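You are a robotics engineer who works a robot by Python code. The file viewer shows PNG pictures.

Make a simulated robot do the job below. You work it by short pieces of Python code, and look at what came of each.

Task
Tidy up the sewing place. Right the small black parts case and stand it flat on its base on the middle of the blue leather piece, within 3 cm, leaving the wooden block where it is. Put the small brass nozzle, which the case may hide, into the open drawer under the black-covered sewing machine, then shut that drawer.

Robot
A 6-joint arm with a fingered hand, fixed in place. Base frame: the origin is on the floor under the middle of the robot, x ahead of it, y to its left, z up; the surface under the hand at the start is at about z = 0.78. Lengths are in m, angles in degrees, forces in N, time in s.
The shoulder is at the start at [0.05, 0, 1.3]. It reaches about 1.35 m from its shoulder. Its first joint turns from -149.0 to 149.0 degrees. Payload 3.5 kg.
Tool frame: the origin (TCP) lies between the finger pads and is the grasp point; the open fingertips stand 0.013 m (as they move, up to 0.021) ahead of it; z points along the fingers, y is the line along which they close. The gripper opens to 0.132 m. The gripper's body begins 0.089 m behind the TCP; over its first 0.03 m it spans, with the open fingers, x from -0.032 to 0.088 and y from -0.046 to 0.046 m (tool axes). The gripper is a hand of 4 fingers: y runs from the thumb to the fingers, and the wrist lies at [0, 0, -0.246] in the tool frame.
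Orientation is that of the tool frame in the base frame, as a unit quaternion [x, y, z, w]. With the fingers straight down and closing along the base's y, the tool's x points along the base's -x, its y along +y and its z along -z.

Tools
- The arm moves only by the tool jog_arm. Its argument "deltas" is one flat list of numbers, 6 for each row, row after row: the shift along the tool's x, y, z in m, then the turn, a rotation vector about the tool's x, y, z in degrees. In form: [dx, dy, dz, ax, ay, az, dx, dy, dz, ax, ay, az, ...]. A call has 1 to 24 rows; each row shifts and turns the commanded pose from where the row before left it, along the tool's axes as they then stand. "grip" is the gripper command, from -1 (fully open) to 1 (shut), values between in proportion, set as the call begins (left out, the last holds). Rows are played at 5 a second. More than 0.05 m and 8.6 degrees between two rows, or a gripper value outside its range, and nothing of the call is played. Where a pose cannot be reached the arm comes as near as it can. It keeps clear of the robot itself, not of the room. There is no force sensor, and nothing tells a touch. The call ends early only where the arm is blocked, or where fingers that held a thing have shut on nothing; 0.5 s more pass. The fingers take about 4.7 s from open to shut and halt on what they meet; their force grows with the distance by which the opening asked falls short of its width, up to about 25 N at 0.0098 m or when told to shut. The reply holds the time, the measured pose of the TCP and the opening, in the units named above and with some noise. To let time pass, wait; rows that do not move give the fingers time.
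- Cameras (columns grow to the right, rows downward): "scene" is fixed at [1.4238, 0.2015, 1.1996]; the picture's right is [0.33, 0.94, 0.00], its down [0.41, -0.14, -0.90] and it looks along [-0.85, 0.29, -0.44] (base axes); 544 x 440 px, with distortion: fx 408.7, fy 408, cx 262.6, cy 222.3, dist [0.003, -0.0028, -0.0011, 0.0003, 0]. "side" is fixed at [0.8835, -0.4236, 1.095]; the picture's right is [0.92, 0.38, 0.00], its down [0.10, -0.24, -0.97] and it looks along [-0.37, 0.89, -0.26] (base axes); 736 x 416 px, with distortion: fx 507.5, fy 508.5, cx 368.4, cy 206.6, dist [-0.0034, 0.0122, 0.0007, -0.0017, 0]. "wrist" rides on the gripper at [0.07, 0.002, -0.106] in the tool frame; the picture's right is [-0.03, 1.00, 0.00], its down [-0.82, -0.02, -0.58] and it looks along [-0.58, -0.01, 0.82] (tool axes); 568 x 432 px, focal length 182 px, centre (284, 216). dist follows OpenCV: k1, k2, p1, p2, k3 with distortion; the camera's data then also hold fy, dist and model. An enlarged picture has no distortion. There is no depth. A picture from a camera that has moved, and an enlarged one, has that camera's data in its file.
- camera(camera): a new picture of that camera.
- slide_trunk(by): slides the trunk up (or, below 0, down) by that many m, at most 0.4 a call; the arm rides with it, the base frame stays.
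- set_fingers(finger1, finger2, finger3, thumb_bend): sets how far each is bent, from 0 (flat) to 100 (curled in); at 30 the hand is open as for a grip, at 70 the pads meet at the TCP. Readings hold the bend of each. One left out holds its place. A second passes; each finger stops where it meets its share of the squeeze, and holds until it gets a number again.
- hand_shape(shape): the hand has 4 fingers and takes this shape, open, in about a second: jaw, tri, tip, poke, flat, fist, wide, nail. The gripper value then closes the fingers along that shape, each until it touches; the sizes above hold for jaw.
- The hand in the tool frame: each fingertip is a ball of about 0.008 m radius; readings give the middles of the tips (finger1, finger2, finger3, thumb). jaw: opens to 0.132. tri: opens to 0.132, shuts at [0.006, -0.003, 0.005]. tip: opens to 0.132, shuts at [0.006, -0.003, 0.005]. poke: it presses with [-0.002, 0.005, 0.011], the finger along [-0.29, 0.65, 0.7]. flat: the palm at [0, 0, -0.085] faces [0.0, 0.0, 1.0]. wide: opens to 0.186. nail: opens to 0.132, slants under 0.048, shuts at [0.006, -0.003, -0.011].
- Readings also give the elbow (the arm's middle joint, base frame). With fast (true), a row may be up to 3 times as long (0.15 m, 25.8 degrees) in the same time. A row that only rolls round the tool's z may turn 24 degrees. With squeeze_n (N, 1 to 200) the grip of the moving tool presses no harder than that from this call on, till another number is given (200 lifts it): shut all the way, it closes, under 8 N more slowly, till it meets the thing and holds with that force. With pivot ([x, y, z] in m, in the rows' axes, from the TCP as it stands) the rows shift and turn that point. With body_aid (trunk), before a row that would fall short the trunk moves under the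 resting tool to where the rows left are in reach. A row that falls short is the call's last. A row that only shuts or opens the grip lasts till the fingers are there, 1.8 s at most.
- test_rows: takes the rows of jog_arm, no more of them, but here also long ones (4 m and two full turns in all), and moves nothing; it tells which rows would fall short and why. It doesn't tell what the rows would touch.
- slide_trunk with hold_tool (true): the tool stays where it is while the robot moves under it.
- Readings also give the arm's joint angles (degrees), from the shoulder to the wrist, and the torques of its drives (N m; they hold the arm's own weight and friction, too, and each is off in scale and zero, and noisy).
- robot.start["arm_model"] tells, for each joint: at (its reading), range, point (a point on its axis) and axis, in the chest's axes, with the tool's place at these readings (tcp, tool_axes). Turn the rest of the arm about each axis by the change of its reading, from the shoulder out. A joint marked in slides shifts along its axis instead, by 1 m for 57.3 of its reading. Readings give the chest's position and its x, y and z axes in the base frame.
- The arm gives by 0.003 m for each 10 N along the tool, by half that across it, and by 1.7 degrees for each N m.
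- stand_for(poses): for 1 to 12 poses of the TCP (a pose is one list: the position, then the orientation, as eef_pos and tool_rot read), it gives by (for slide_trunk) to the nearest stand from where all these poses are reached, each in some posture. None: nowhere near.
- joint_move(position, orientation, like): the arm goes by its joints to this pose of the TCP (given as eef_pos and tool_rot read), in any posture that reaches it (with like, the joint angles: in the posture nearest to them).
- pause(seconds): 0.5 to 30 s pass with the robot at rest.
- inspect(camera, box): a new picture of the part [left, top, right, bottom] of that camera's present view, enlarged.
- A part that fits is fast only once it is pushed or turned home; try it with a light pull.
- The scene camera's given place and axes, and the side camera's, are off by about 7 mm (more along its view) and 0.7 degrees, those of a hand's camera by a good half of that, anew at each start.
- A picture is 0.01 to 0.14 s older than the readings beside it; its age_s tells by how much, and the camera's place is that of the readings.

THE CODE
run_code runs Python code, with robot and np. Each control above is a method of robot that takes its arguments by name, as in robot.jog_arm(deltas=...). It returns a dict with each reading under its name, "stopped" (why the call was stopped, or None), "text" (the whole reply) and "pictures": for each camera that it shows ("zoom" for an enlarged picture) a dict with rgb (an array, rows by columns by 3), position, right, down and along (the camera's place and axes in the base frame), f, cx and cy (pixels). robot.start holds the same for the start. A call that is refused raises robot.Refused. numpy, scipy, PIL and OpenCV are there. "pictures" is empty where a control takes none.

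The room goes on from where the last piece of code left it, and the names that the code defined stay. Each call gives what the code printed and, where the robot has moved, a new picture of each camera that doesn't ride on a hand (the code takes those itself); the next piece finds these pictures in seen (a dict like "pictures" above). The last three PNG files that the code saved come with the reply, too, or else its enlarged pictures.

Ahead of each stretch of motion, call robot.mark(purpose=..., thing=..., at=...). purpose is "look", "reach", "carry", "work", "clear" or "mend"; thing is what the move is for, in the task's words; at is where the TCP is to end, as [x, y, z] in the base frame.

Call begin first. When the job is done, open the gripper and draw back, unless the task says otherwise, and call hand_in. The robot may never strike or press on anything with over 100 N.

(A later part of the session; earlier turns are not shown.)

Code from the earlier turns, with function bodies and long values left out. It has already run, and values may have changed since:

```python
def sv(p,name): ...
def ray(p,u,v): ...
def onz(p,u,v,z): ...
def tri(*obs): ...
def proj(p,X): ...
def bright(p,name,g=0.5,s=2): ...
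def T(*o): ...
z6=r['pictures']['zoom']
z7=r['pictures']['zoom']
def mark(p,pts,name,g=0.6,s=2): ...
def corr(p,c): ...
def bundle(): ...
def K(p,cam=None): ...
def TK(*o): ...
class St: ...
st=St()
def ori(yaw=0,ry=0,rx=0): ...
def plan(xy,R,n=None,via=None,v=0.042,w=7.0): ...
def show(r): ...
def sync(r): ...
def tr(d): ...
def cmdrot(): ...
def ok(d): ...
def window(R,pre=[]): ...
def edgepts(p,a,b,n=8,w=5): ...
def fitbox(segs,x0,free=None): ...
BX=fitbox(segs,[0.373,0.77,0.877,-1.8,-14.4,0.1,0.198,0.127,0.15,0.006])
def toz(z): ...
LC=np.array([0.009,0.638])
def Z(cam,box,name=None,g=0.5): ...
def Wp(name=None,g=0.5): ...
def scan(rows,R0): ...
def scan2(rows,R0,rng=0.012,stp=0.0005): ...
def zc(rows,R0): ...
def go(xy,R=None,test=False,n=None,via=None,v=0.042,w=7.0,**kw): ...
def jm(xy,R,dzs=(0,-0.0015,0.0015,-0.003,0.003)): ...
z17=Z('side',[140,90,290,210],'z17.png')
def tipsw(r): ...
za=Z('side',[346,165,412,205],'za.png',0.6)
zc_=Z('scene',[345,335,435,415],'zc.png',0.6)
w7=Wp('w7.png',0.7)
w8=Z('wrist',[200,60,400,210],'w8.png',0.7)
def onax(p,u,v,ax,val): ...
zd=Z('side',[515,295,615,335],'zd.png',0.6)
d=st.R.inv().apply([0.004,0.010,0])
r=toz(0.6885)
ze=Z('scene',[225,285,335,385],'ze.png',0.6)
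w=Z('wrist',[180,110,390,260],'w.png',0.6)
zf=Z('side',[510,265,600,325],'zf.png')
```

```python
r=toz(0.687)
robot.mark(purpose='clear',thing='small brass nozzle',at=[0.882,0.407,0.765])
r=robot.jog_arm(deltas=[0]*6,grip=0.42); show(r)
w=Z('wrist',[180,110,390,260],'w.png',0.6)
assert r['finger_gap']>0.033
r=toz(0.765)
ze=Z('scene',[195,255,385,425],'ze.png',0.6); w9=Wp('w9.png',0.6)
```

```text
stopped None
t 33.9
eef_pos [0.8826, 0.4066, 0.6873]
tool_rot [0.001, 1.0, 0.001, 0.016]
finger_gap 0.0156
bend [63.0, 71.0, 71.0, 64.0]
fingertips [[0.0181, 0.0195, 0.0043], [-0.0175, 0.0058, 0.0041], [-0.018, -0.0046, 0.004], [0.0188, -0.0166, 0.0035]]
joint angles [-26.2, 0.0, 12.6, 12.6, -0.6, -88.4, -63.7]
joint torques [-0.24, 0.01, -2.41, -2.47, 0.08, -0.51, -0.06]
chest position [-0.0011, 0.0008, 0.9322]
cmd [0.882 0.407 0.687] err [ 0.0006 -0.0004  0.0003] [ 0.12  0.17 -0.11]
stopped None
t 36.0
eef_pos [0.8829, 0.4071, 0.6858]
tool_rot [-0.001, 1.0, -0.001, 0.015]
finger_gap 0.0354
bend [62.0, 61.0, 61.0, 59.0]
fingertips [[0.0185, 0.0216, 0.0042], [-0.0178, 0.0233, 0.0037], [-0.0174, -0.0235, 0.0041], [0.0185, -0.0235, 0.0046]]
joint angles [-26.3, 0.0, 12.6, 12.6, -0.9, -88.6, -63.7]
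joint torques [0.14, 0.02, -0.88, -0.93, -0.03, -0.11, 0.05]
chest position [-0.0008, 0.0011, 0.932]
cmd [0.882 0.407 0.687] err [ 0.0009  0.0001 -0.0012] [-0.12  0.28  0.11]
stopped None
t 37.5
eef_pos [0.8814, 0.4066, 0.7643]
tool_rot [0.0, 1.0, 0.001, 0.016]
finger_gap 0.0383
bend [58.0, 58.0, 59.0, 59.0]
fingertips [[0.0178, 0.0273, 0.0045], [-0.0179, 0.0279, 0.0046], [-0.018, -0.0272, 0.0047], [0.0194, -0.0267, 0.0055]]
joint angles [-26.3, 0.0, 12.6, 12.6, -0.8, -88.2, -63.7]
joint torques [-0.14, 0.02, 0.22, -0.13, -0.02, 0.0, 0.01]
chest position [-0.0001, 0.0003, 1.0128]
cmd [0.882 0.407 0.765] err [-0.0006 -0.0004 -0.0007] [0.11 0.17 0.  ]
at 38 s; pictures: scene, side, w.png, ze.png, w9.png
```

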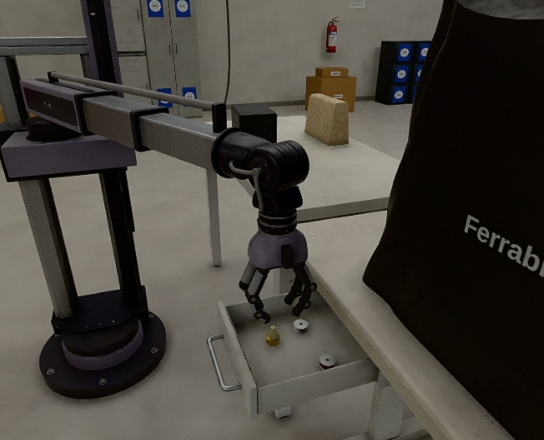

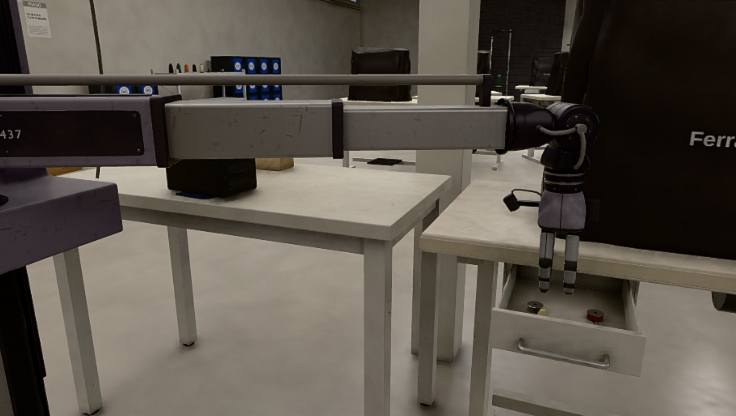

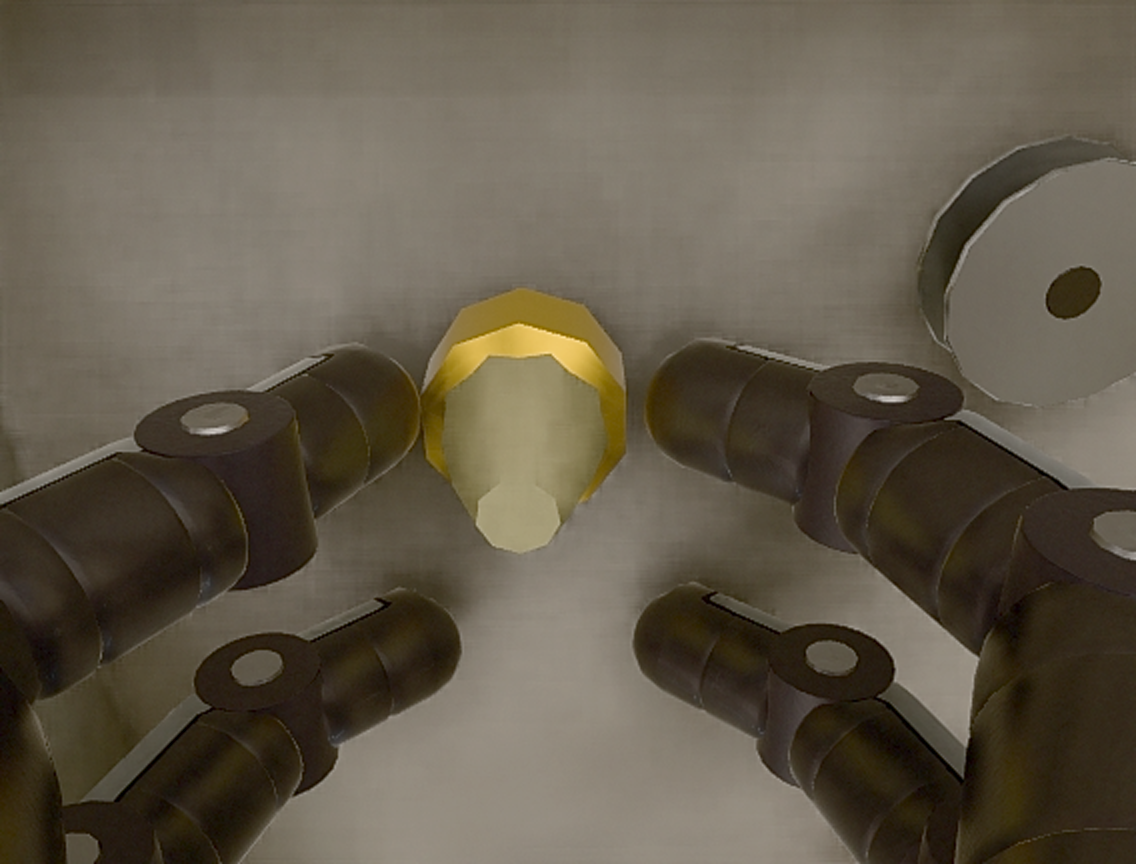

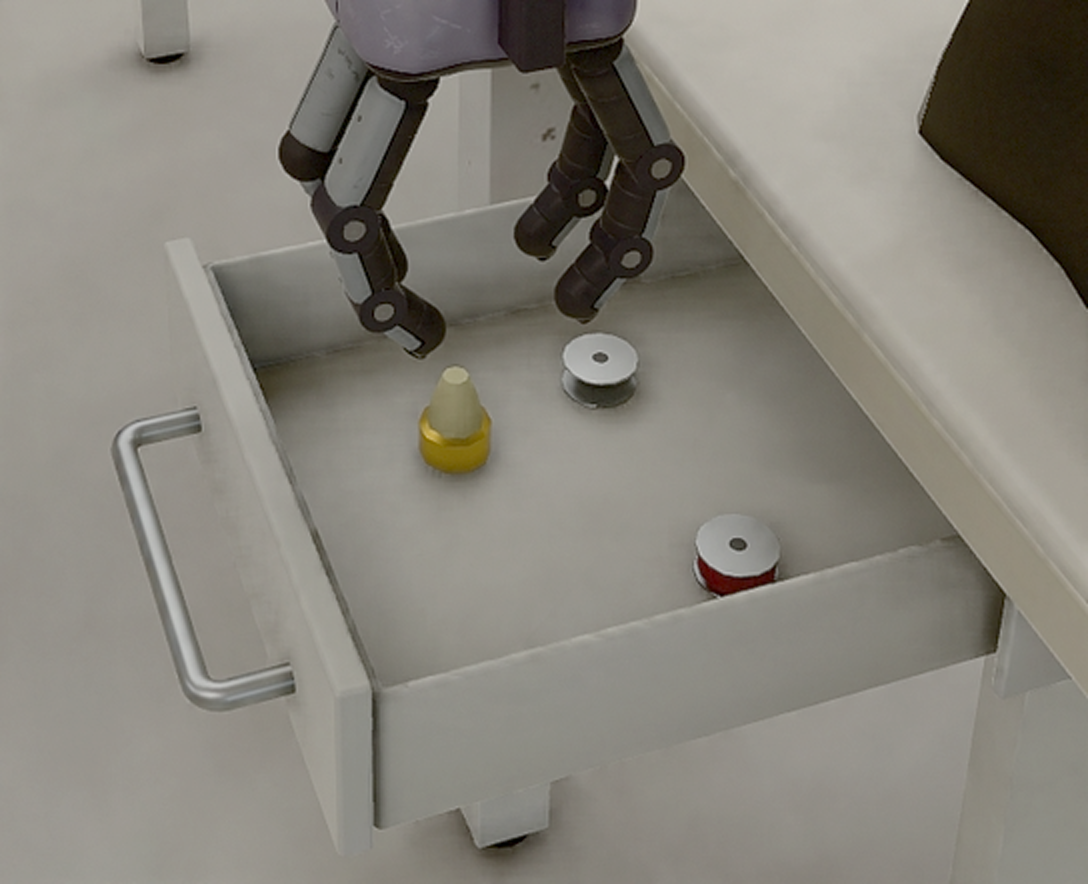

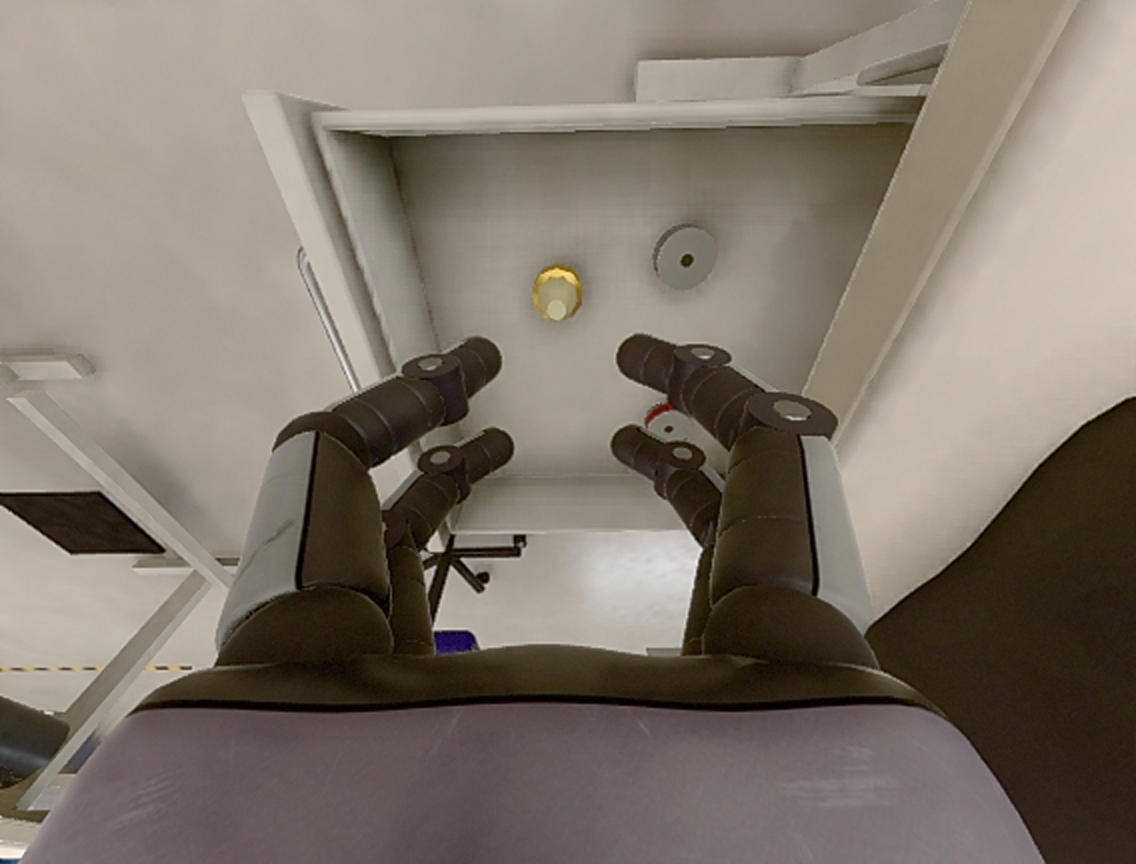

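```python
print('chair',onz(K(w9),448/2,550/2,0.08).round(2))
Rd=ori(0,0,40)
robot.mark(purpose='reach',thing='drawer',at=[0.901,0.238,0.664])
r=jm([0.901,0.238],Rd)
assert np.linalg.norm(np.array(r['eef_pos'])[:2]-[0.901,0.238])<0.005
r=toz(0.664)
ze=Z('scene',[150,270,330,430],'ze.png',0.6); w10=Wp('w10.png',0.6); zg=Z('side',[330,98,372,122],'zg.png',0.8)
Rc,fc=cmdrot(); print(fc-Rc.apply(np.mean(r['fingertips'],axis=0)), window(Rc),(Rc*Rd.inv()).as_rotvec(degrees=True))
```

```text
chair [ 1.93 -0.04  0.08]
stopped None
t 39.5
eef_pos [0.9008, 0.2389, 0.8228]
tool_rot [-0.002, 0.94, 0.341, -0.001]
finger_gap 0.0382
bend [58.0, 58.0, 59.0, 59.0]
fingertips [[0.0178, 0.0273, 0.0045], [-0.0179, 0.0279, 0.0046], [-0.018, -0.0272, 0.0047], [0.0194, -0.0267, 0.0055]]
joint angles [-5.3, 0.0, 10.8, 10.8, 39.8, -86.8, -86.0]
joint torques [-0.42, 0.02, 0.27, 0.16, 0.59, 0.0, 0.06]
chest position [-0.0001, 0.0003, 1.0129]
cmd [0.901  0.238  0.8218] err [-0.0002  0.0009  0.001 ] [-0.12  0.03  0.25]
stopped None
t 41.9
eef_pos [0.9007, 0.2392, 0.6629]
tool_rot [-0.002, 0.94, 0.341, -0.001]
finger_gap 0.0382
bend [58.0, 58.0, 59.0, 59.0]
fingertips [[0.0178, 0.0273, 0.0045], [-0.0179, 0.0279, 0.0046], [-0.018, -0.0272, 0.0047], [0.0194, -0.0267, 0.0055]]
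joint angles [-5.4, 0.0, 10.8, 10.8, 39.8, -86.8, -85.9]
joint torques [0.07, 0.02, 0.21, 0.04, 0.66, 0.01, 0.02]
chest position [0.0007, -0.0, 0.8521]
cmd [0.901 0.238 0.664] err [-0.0003  0.0012 -0.0011] [-0.12  0.03  0.25]
[0.901075   0.23815227 0.66298983] [-0.0036249999999999998, 0.003125] [-0.04403379  0.          0.        ]
at 42 s; pictures: scene, side, ze.png, w10.png, zg.png
```

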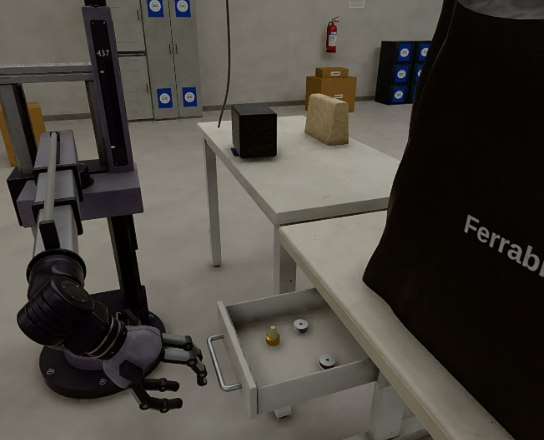

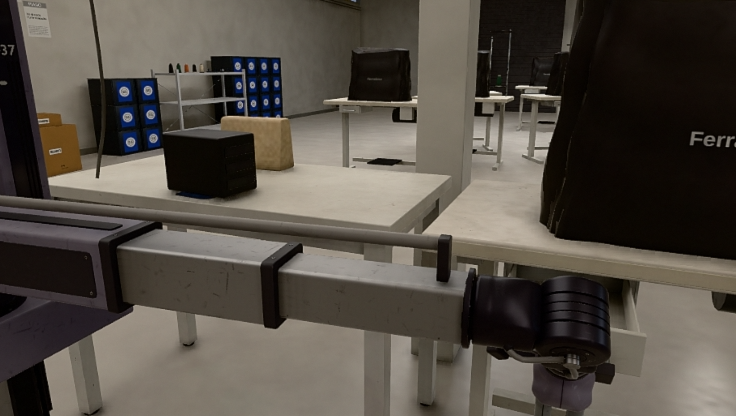

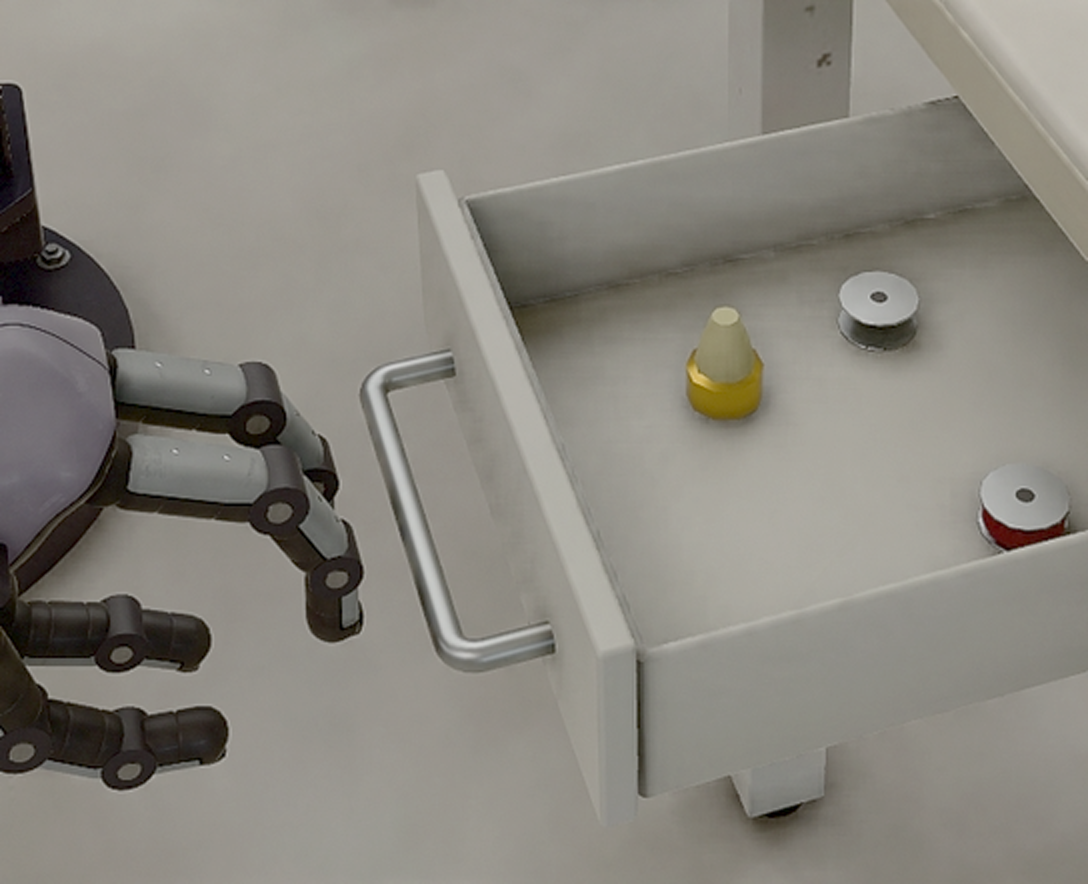

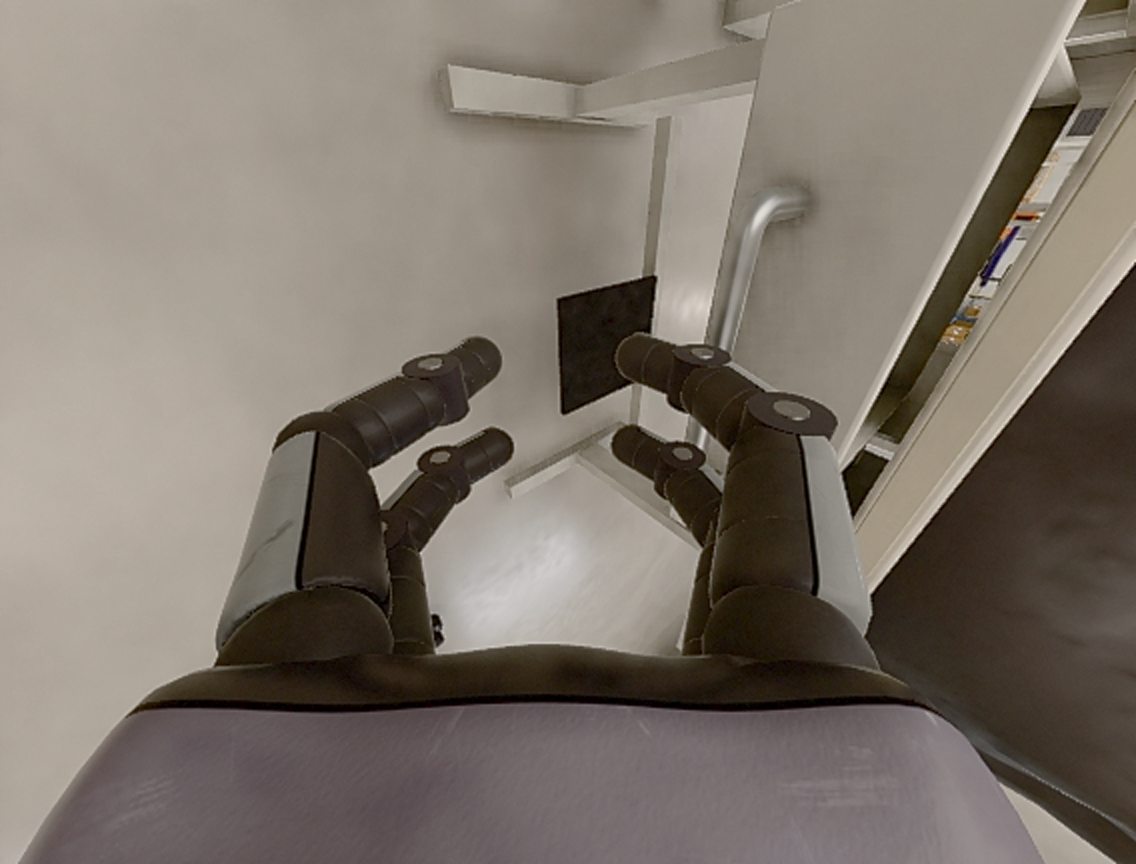

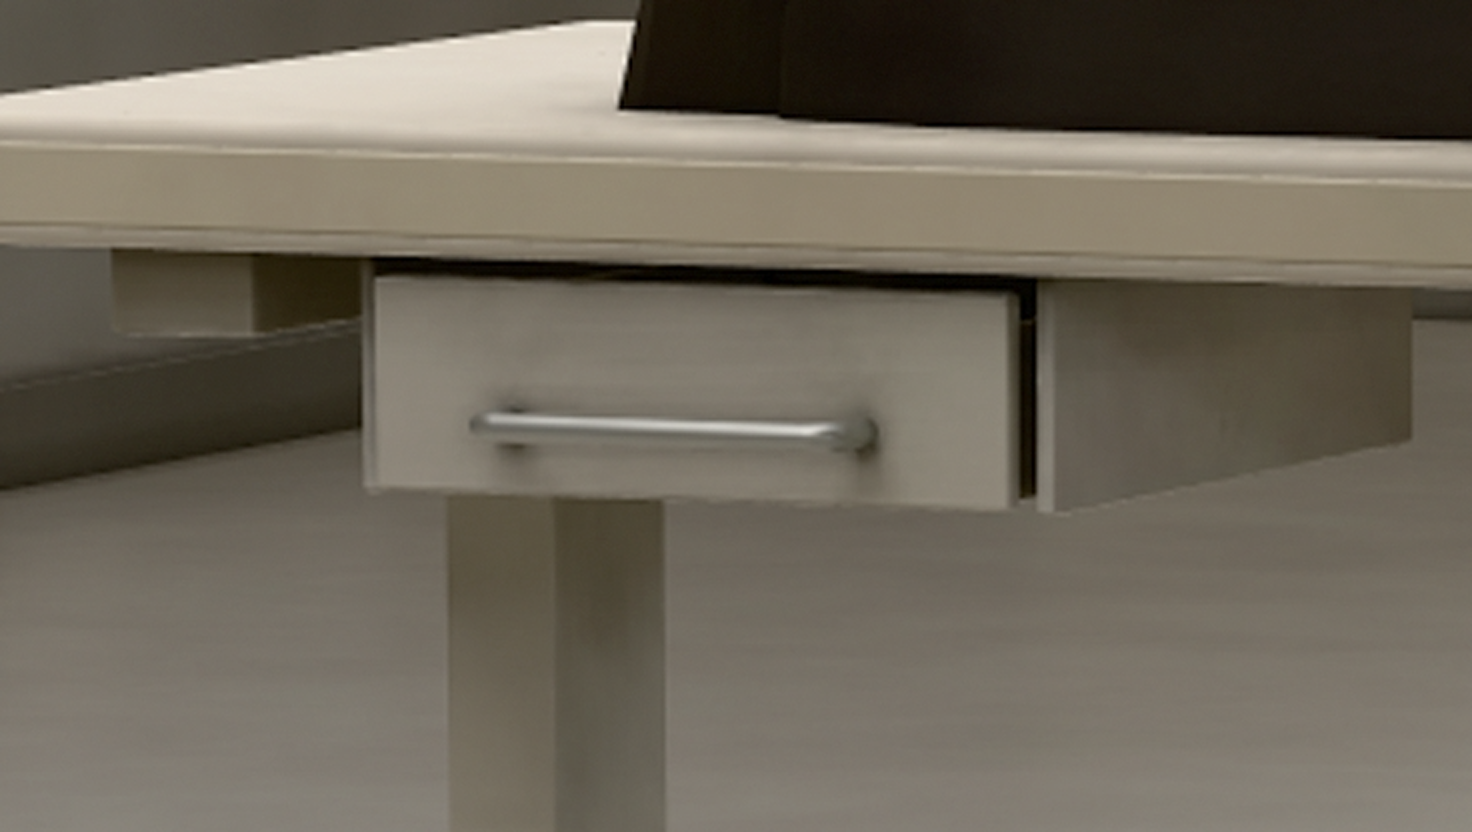

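```python
print('handle corner',TK((w7,394,236),(w9,305,256),(w10,762,206)))
print('bar',onax(w10,728,320,2,0.688), 'tips',tipsw(r).round(4))
print('k2',onax(ze,337,579,0,0.935),'tip',onax(ze,331,618,0,0.924),'bar',onax(ze,425,570,2,0.689))
print('housing',onax(zc_,412,600,0,1.0224),onax(zc_,398,575,0,1.0176))
print('housing left (wrist)',onax(w9,905,98,0,0.7925),onax(w9,905,98,2,0.655))
```

```text
handle corner (array([0.8416, 0.2934, 0.6914]), [0.0017, 0.0009, 0.0016])
bar [0.8742 0.2948 0.688 ] tips [[0.8828 0.263  0.677 ]
 [0.9185 0.2636 0.6772]
 [0.9188 0.2214 0.6418]
 [0.8814 0.2222 0.6416]]
k2 [0.935  0.2589 0.6992] tip [0.924  0.2574 0.6729] bar [0.9302 0.2855 0.689 ]
housing [1.0224 0.5303 0.6623] [1.0176 0.5309 0.6622]
housing left (wrist) [0.7925 0.5547 0.6657] [0.7917 0.5621 0.655 ]
at 42 s; pictures: none, as the robot has not moved
```

```python
robot.mark(purpose='work',thing='drawer',at=[0.901,0.461,0.663])
steps=np.array([5,6,6,7,9,12,14,15,15,15,15,15,15,15,14,12,10,8,6,4,3,2])/1000
rows=[np.r_[Rc.inv().apply([0,s,0]),0,0,0] for s in steps]
t=tr(rows)['text']; print(t)
assert 'every row' in t
r=robot.jog_arm(deltas=[float(a) for a in np.ravel(rows)]); st.P=st.P+[0,steps.sum(),0]; st.last=r; print(r['text'])
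ze=Z('scene',[270,270,420,425],'ze.png',0.6); w11=Wp('w11.png',0.6)
```

```text
every row is in reach
fingertips at the last pose, as now bent (base frame): [[0.883, 0.485, 0.677], [0.919, 0.485, 0.677], [0.919, 0.443, 0.642], [0.882, 0.443, 0.642]]
t: 46.7
eef_pos: [0.9009, 0.4579, 0.6643]
tool_rot: [-0.002, 0.939, 0.344, 0.0]
finger_gap: 0.0369
shape: tip
bend: [61.0, 61.0, 59.0, 59.0]
fingertips: [[0.0182, 0.023, 0.0039], [-0.0183, 0.0237, 0.0049], [-0.018, -0.0272, 0.0047], [0.0194, -0.0267, 0.0055]]
joint angles: [-19.2, 0.0, 12.1, 12.1, 38.7, -77.9, -75.3]
joint torques: [-8.13, 0.02, 5.27, 5.17, 1.92, 1.05, 0.1]
elbow: [0.8062, 0.2665, 0.8546]
joints allow a turn about the tool's z of: [240.0, -90.0]
trunk travel left (down, up): [-0.517, 0.453]
chest position: [0.0005, -0.0005, 0.8521]
chest axes: [[1.0, 0.0, 0.0003], [0.0, 1.0, 0.0007], [-0.0003, -0.0007, 1.0]]
at 47 s; pictures: scene, side, ze.png, w11.png
```

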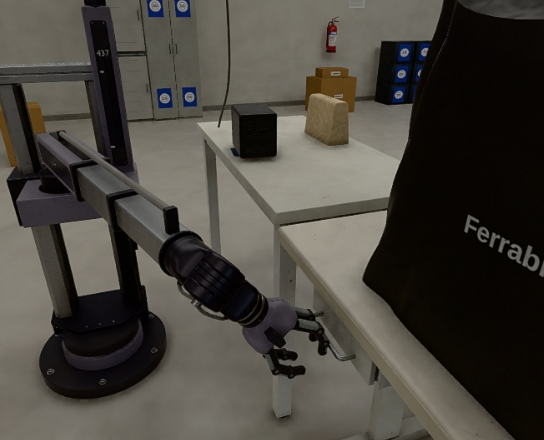

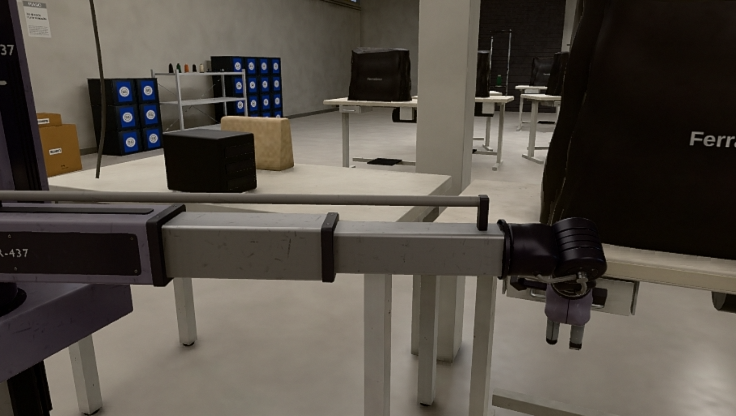

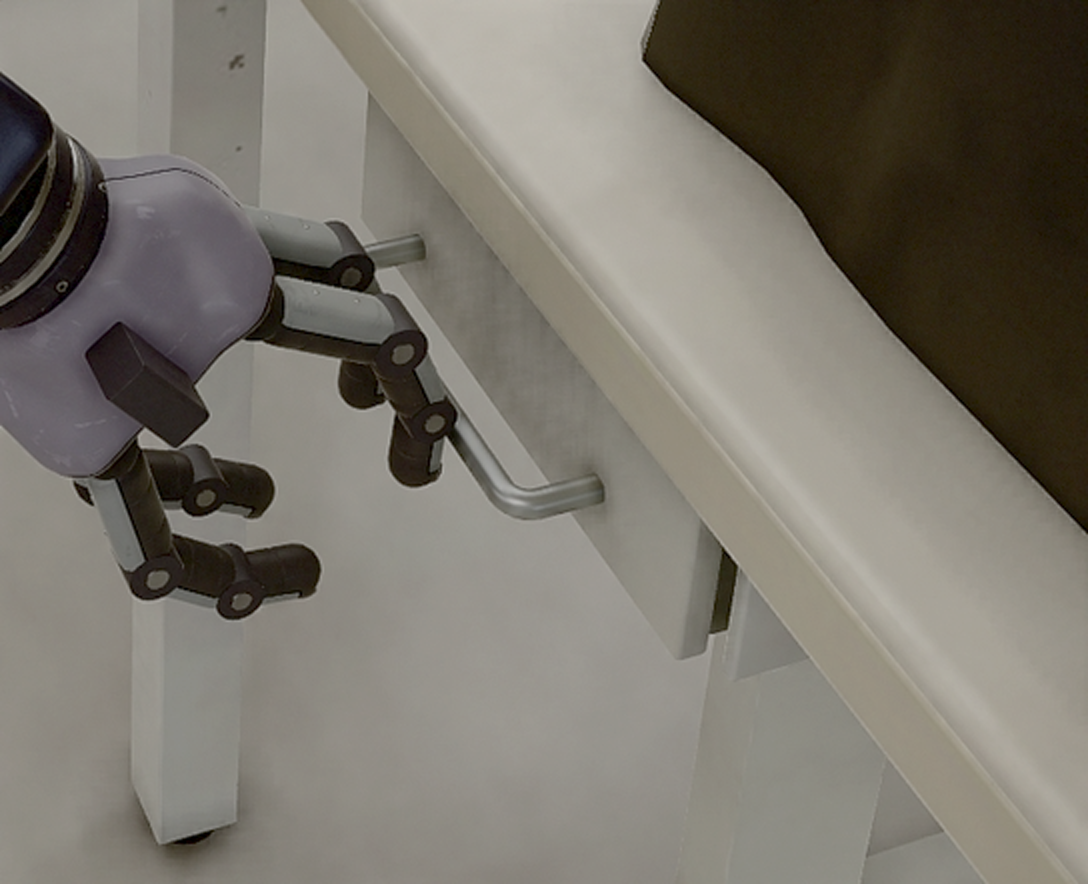

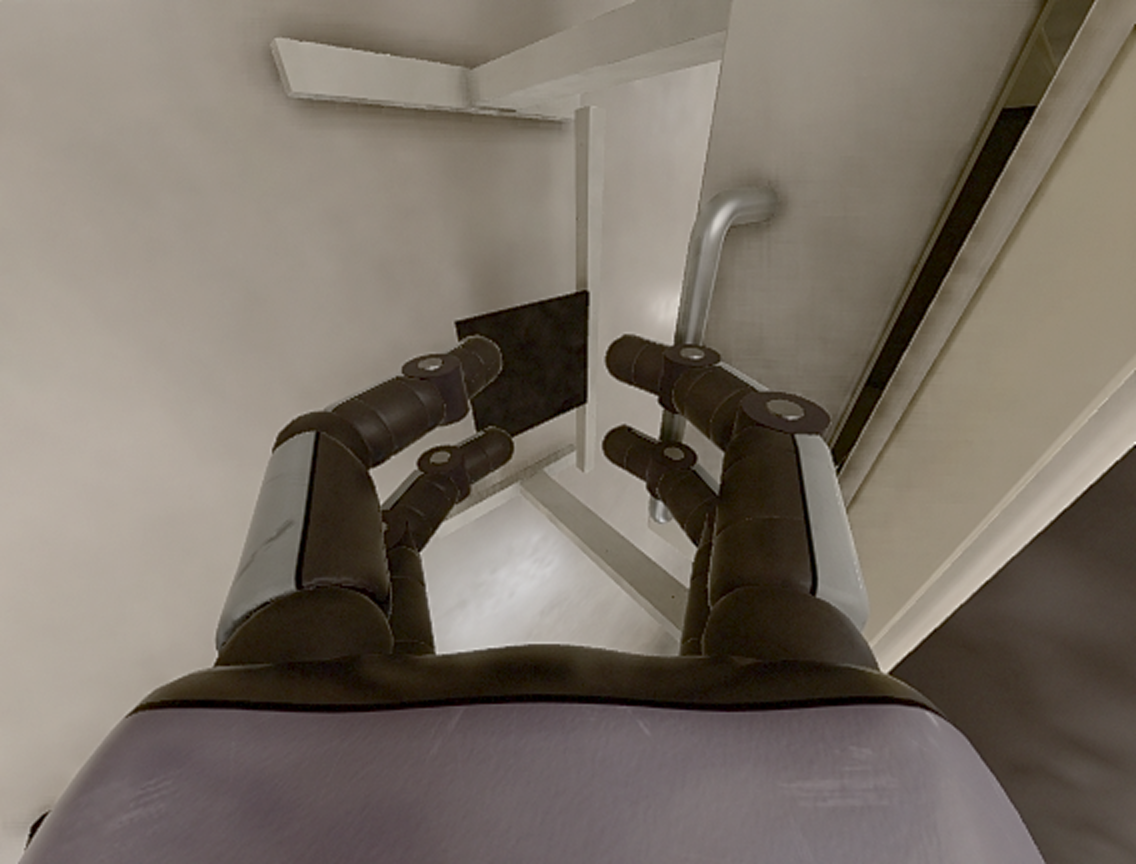

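```python
print('panel now',onax(ze,677,660,0,1.0127),onax(ze,704,654,0,1.0127),'before',onax(z6,316,803,0,1.0127),onax(z6,346,796,0,1.0127))
zh0=Z('scene',[345,350,405,400],'zh0.png',0.6)
robot.mark(purpose='work',thing='drawer',at=[0.901,0.467,0.663])
steps=np.array([2,2,2,2])/1000
rows=[np.r_[Rc.inv().apply([0,s,0]),0,0,0] for s in steps]
r=robot.jog_arm(deltas=[float(a) for a in np.ravel(rows)]); st.P=st.P+[0,steps.sum(),0]; st.last=r; print(r['text'])
zh1=Z('scene',[345,350,405,400],'zh1.png',0.6)
```

```text
panel now [1.0127 0.518  0.6644] [1.0127 0.5271 0.6636] before [1.0127 0.3155 0.6656] [1.0127 0.3247 0.6649]
t: 48.0
eef_pos: [0.9004, 0.458, 0.6663]
tool_rot: [-0.002, 0.938, 0.347, 0.0]
finger_gap: 0.0362
shape: tip
bend: [62.0, 62.0, 59.0, 59.0]
fingertips: [[0.0181, 0.0225, 0.0037], [-0.0181, 0.0217, 0.0039], [-0.018, -0.0272, 0.0047], [0.0194, -0.0267, 0.0055]]
joint angles: [-19.3, 0.0, 12.1, 12.1, 38.9, -77.7, -75.2]
joint torques: [-19.89, 0.03, 8.85, 8.85, 4.16, 1.36, 0.11]
elbow: [0.8051, 0.2649, 0.8511]
joints allow a turn about the tool's z of: [240.0, -90.0]
trunk travel left (down, up): [-0.517, 0.453]
chest position: [-0.0003, -0.0006, 0.8519]
chest axes: [[1.0, 0.0, 0.0001], [0.0, 1.0, 0.0013], [-0.0001, -0.0013, 1.0]]
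at 48 s; pictures: scene, side, zh0.png, zh1.png
```

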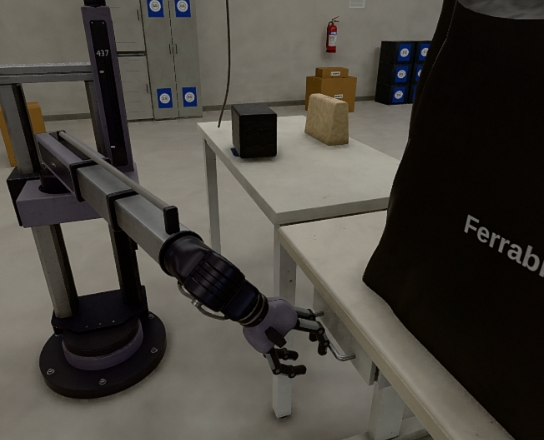

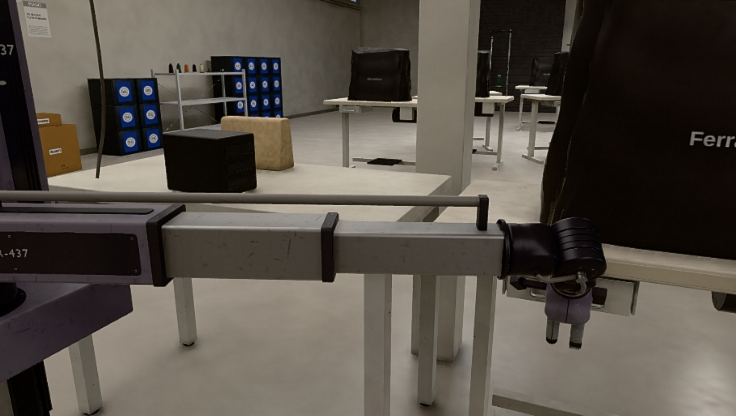

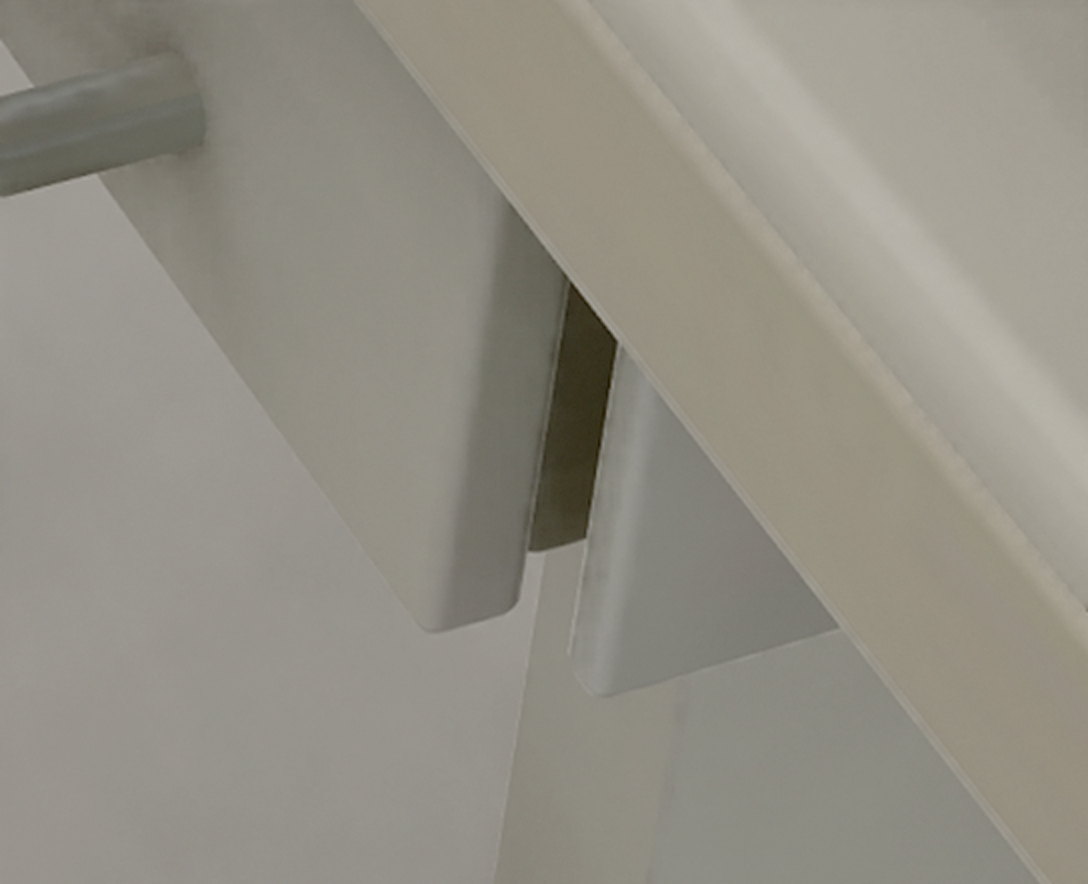

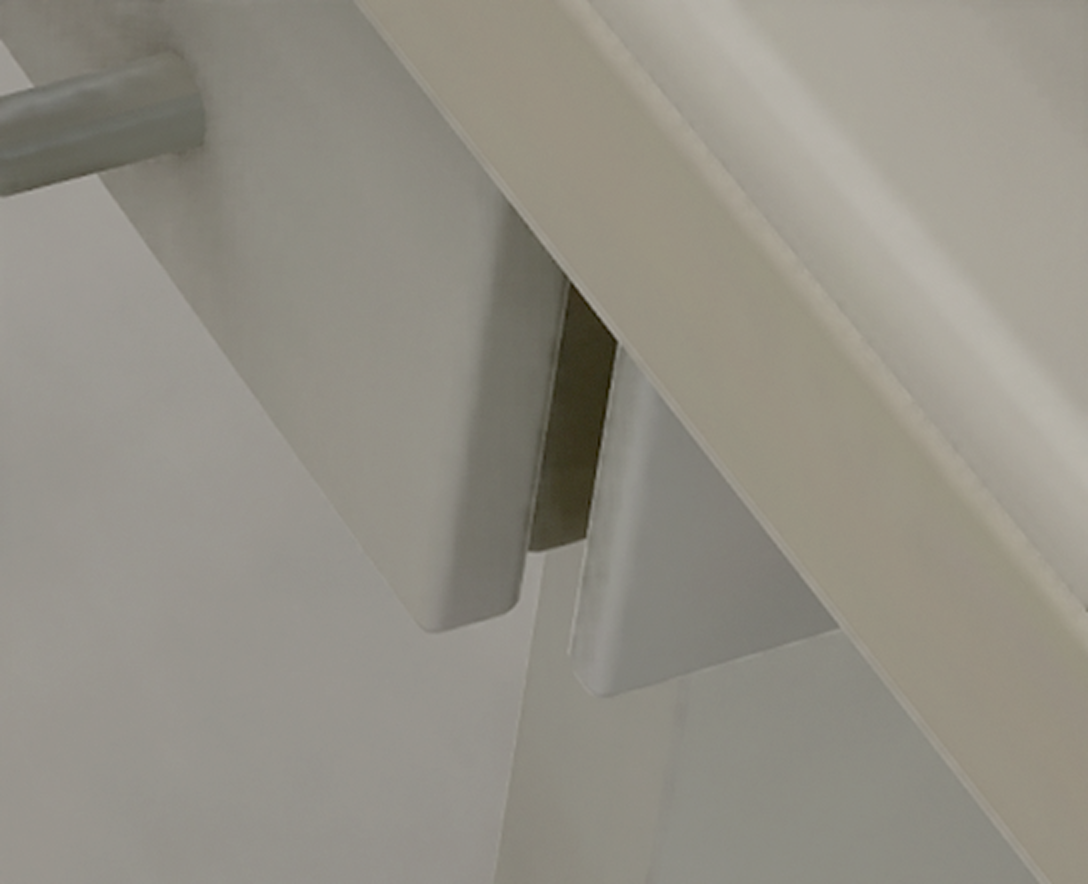

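```python
robot.mark(purpose='clear',thing='drawer',at=[0.901,0.30,0.663])
steps=np.array([20,28,30,30,26,20,10,5])/1000
rows=[np.r_[Rc.inv().apply([0,-s,0]),0,0,0] for s in steps]
print(tr(rows)['text'])
r=robot.jog_arm(deltas=[float(a) for a in np.ravel(rows)],grip=-1); st.last=r; print(r['text'])
zh2=Z('scene',[345,350,405,400],'zh2.png',0.6)
z21=Z('scene',[195,70,315,170]); z22=Z('scene',[215,80,365,175],'z22.png')
segs=[(z17,(373,330),(407,670)),(z17,(425,693),(500,703)),(z17,(820,745),(1005,689)),(z17,(1005,330),(1023,650)),(z17,(390,294),(610,268)),(z17,(650,268),(980,294)),
(z21,(340,470),(345,630)),(z21,(739,430),(736,740)),(z21,(410,305),(610,297))]
x0=BX.copy(); x0[:6]=[0.009,0.638,0.857,-7,0.1,0.1]
B4=fitbox(segs,x0,free=[0,1,2,3,4,5]); print('off centre',np.linalg.norm(B4[:2]-LC))
```

```text
every row is in reach
fingertips at the last pose, as now bent (base frame): [[0.883, 0.319, 0.674], [0.919, 0.319, 0.674], [0.919, 0.282, 0.642], [0.882, 0.282, 0.642]]
t: 50.0
eef_pos: [0.9031, 0.2986, 0.6631]
tool_rot: [-0.002, 0.94, 0.341, -0.001]
finger_gap: 0.1303
shape: tip
bend: [30.0, 30.0, 30.0, 31.0]
fingertips: [[0.0184, 0.0736, 0.0044], [-0.0174, 0.0738, 0.0051], [-0.0182, -0.0747, 0.0047], [0.0181, -0.0745, 0.0049]]
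joint angles: [-9.4, 0.0, 11.0, 11.0, 39.5, -84.1, -82.9]
joint torques: [-0.59, 0.01, 0.32, 0.22, 0.6, 0.02, 0.05]
elbow: [0.8057, 0.1243, 0.85]
joints allow a turn about the tool's z of: [250.0, -90.0]
trunk travel left (down, up): [-0.517, 0.453]
chest position: [0.0001, 0.0001, 0.853]
chest axes: [[1.0, 0.0, 0.0], [0.0, 1.0, 0.0], [0.0, 0.0, 1.0]]
[ 5.8000e-03  6.3690e-01  8.5790e-01 -6.2755e+00  6.5350e-01  7.6500e-02
  2.0050e-01  1.3050e-01  1.5110e-01  8.0000e-03]
[ 0.1  0.8 -0.3  0.3  1.1 -1.1 -0.2 -0.1  1. ]
off centre 0.0033349253863485767
at 50 s; pictures: scene, side, zh2.png, z22.png
```

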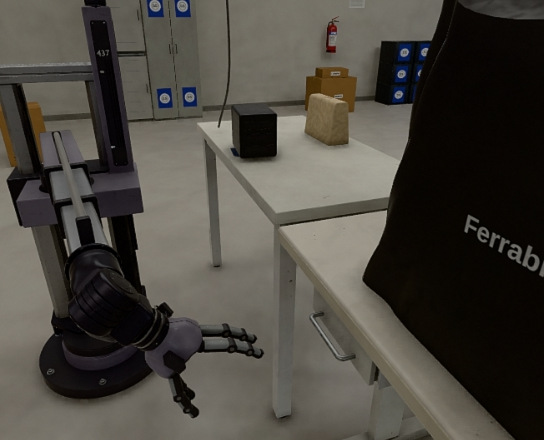

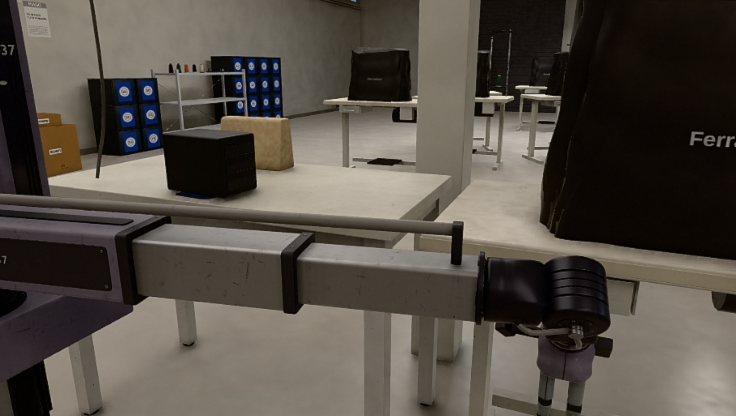

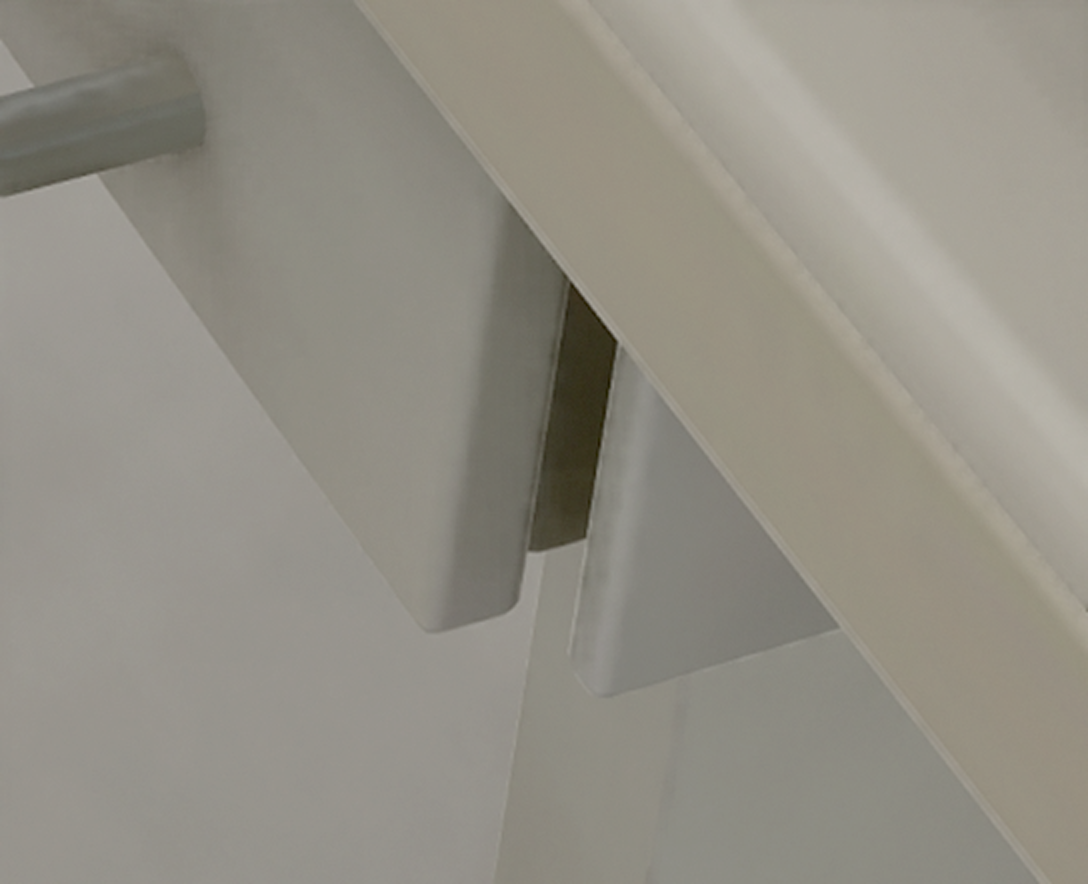

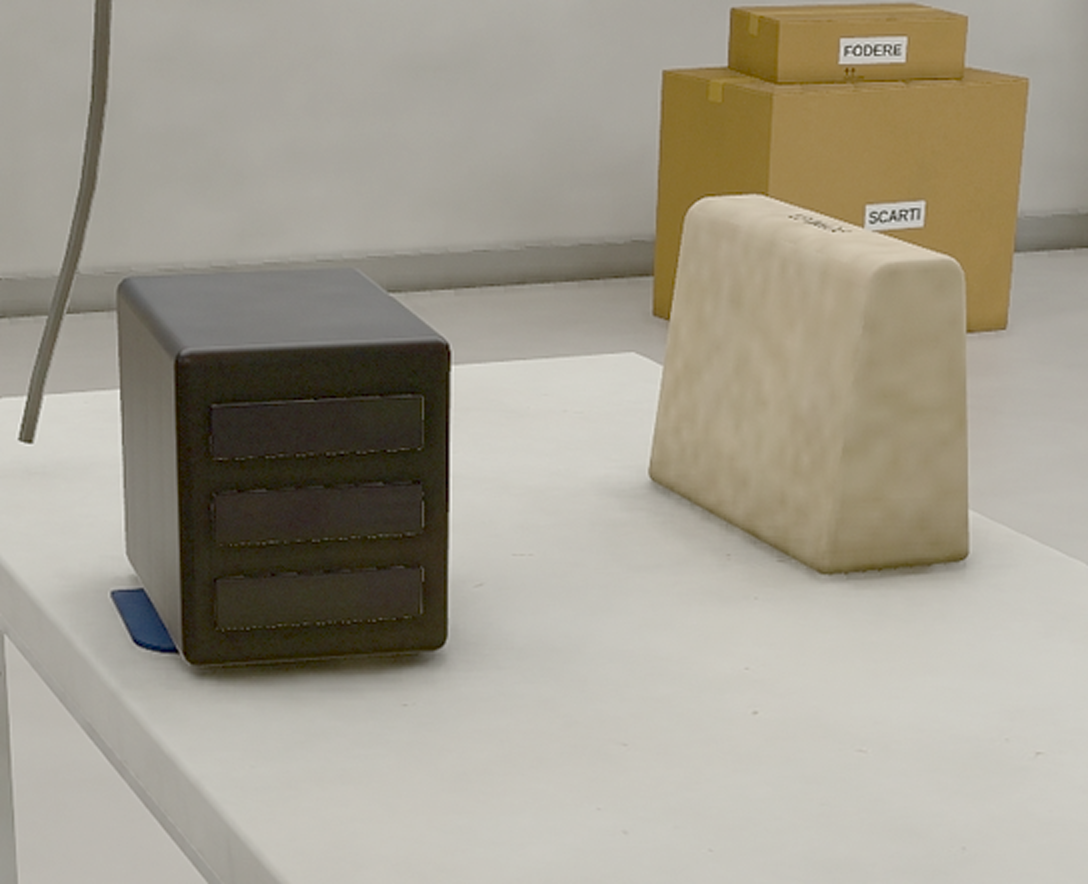

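Request:
hand_in()

```text
Handed in.
```

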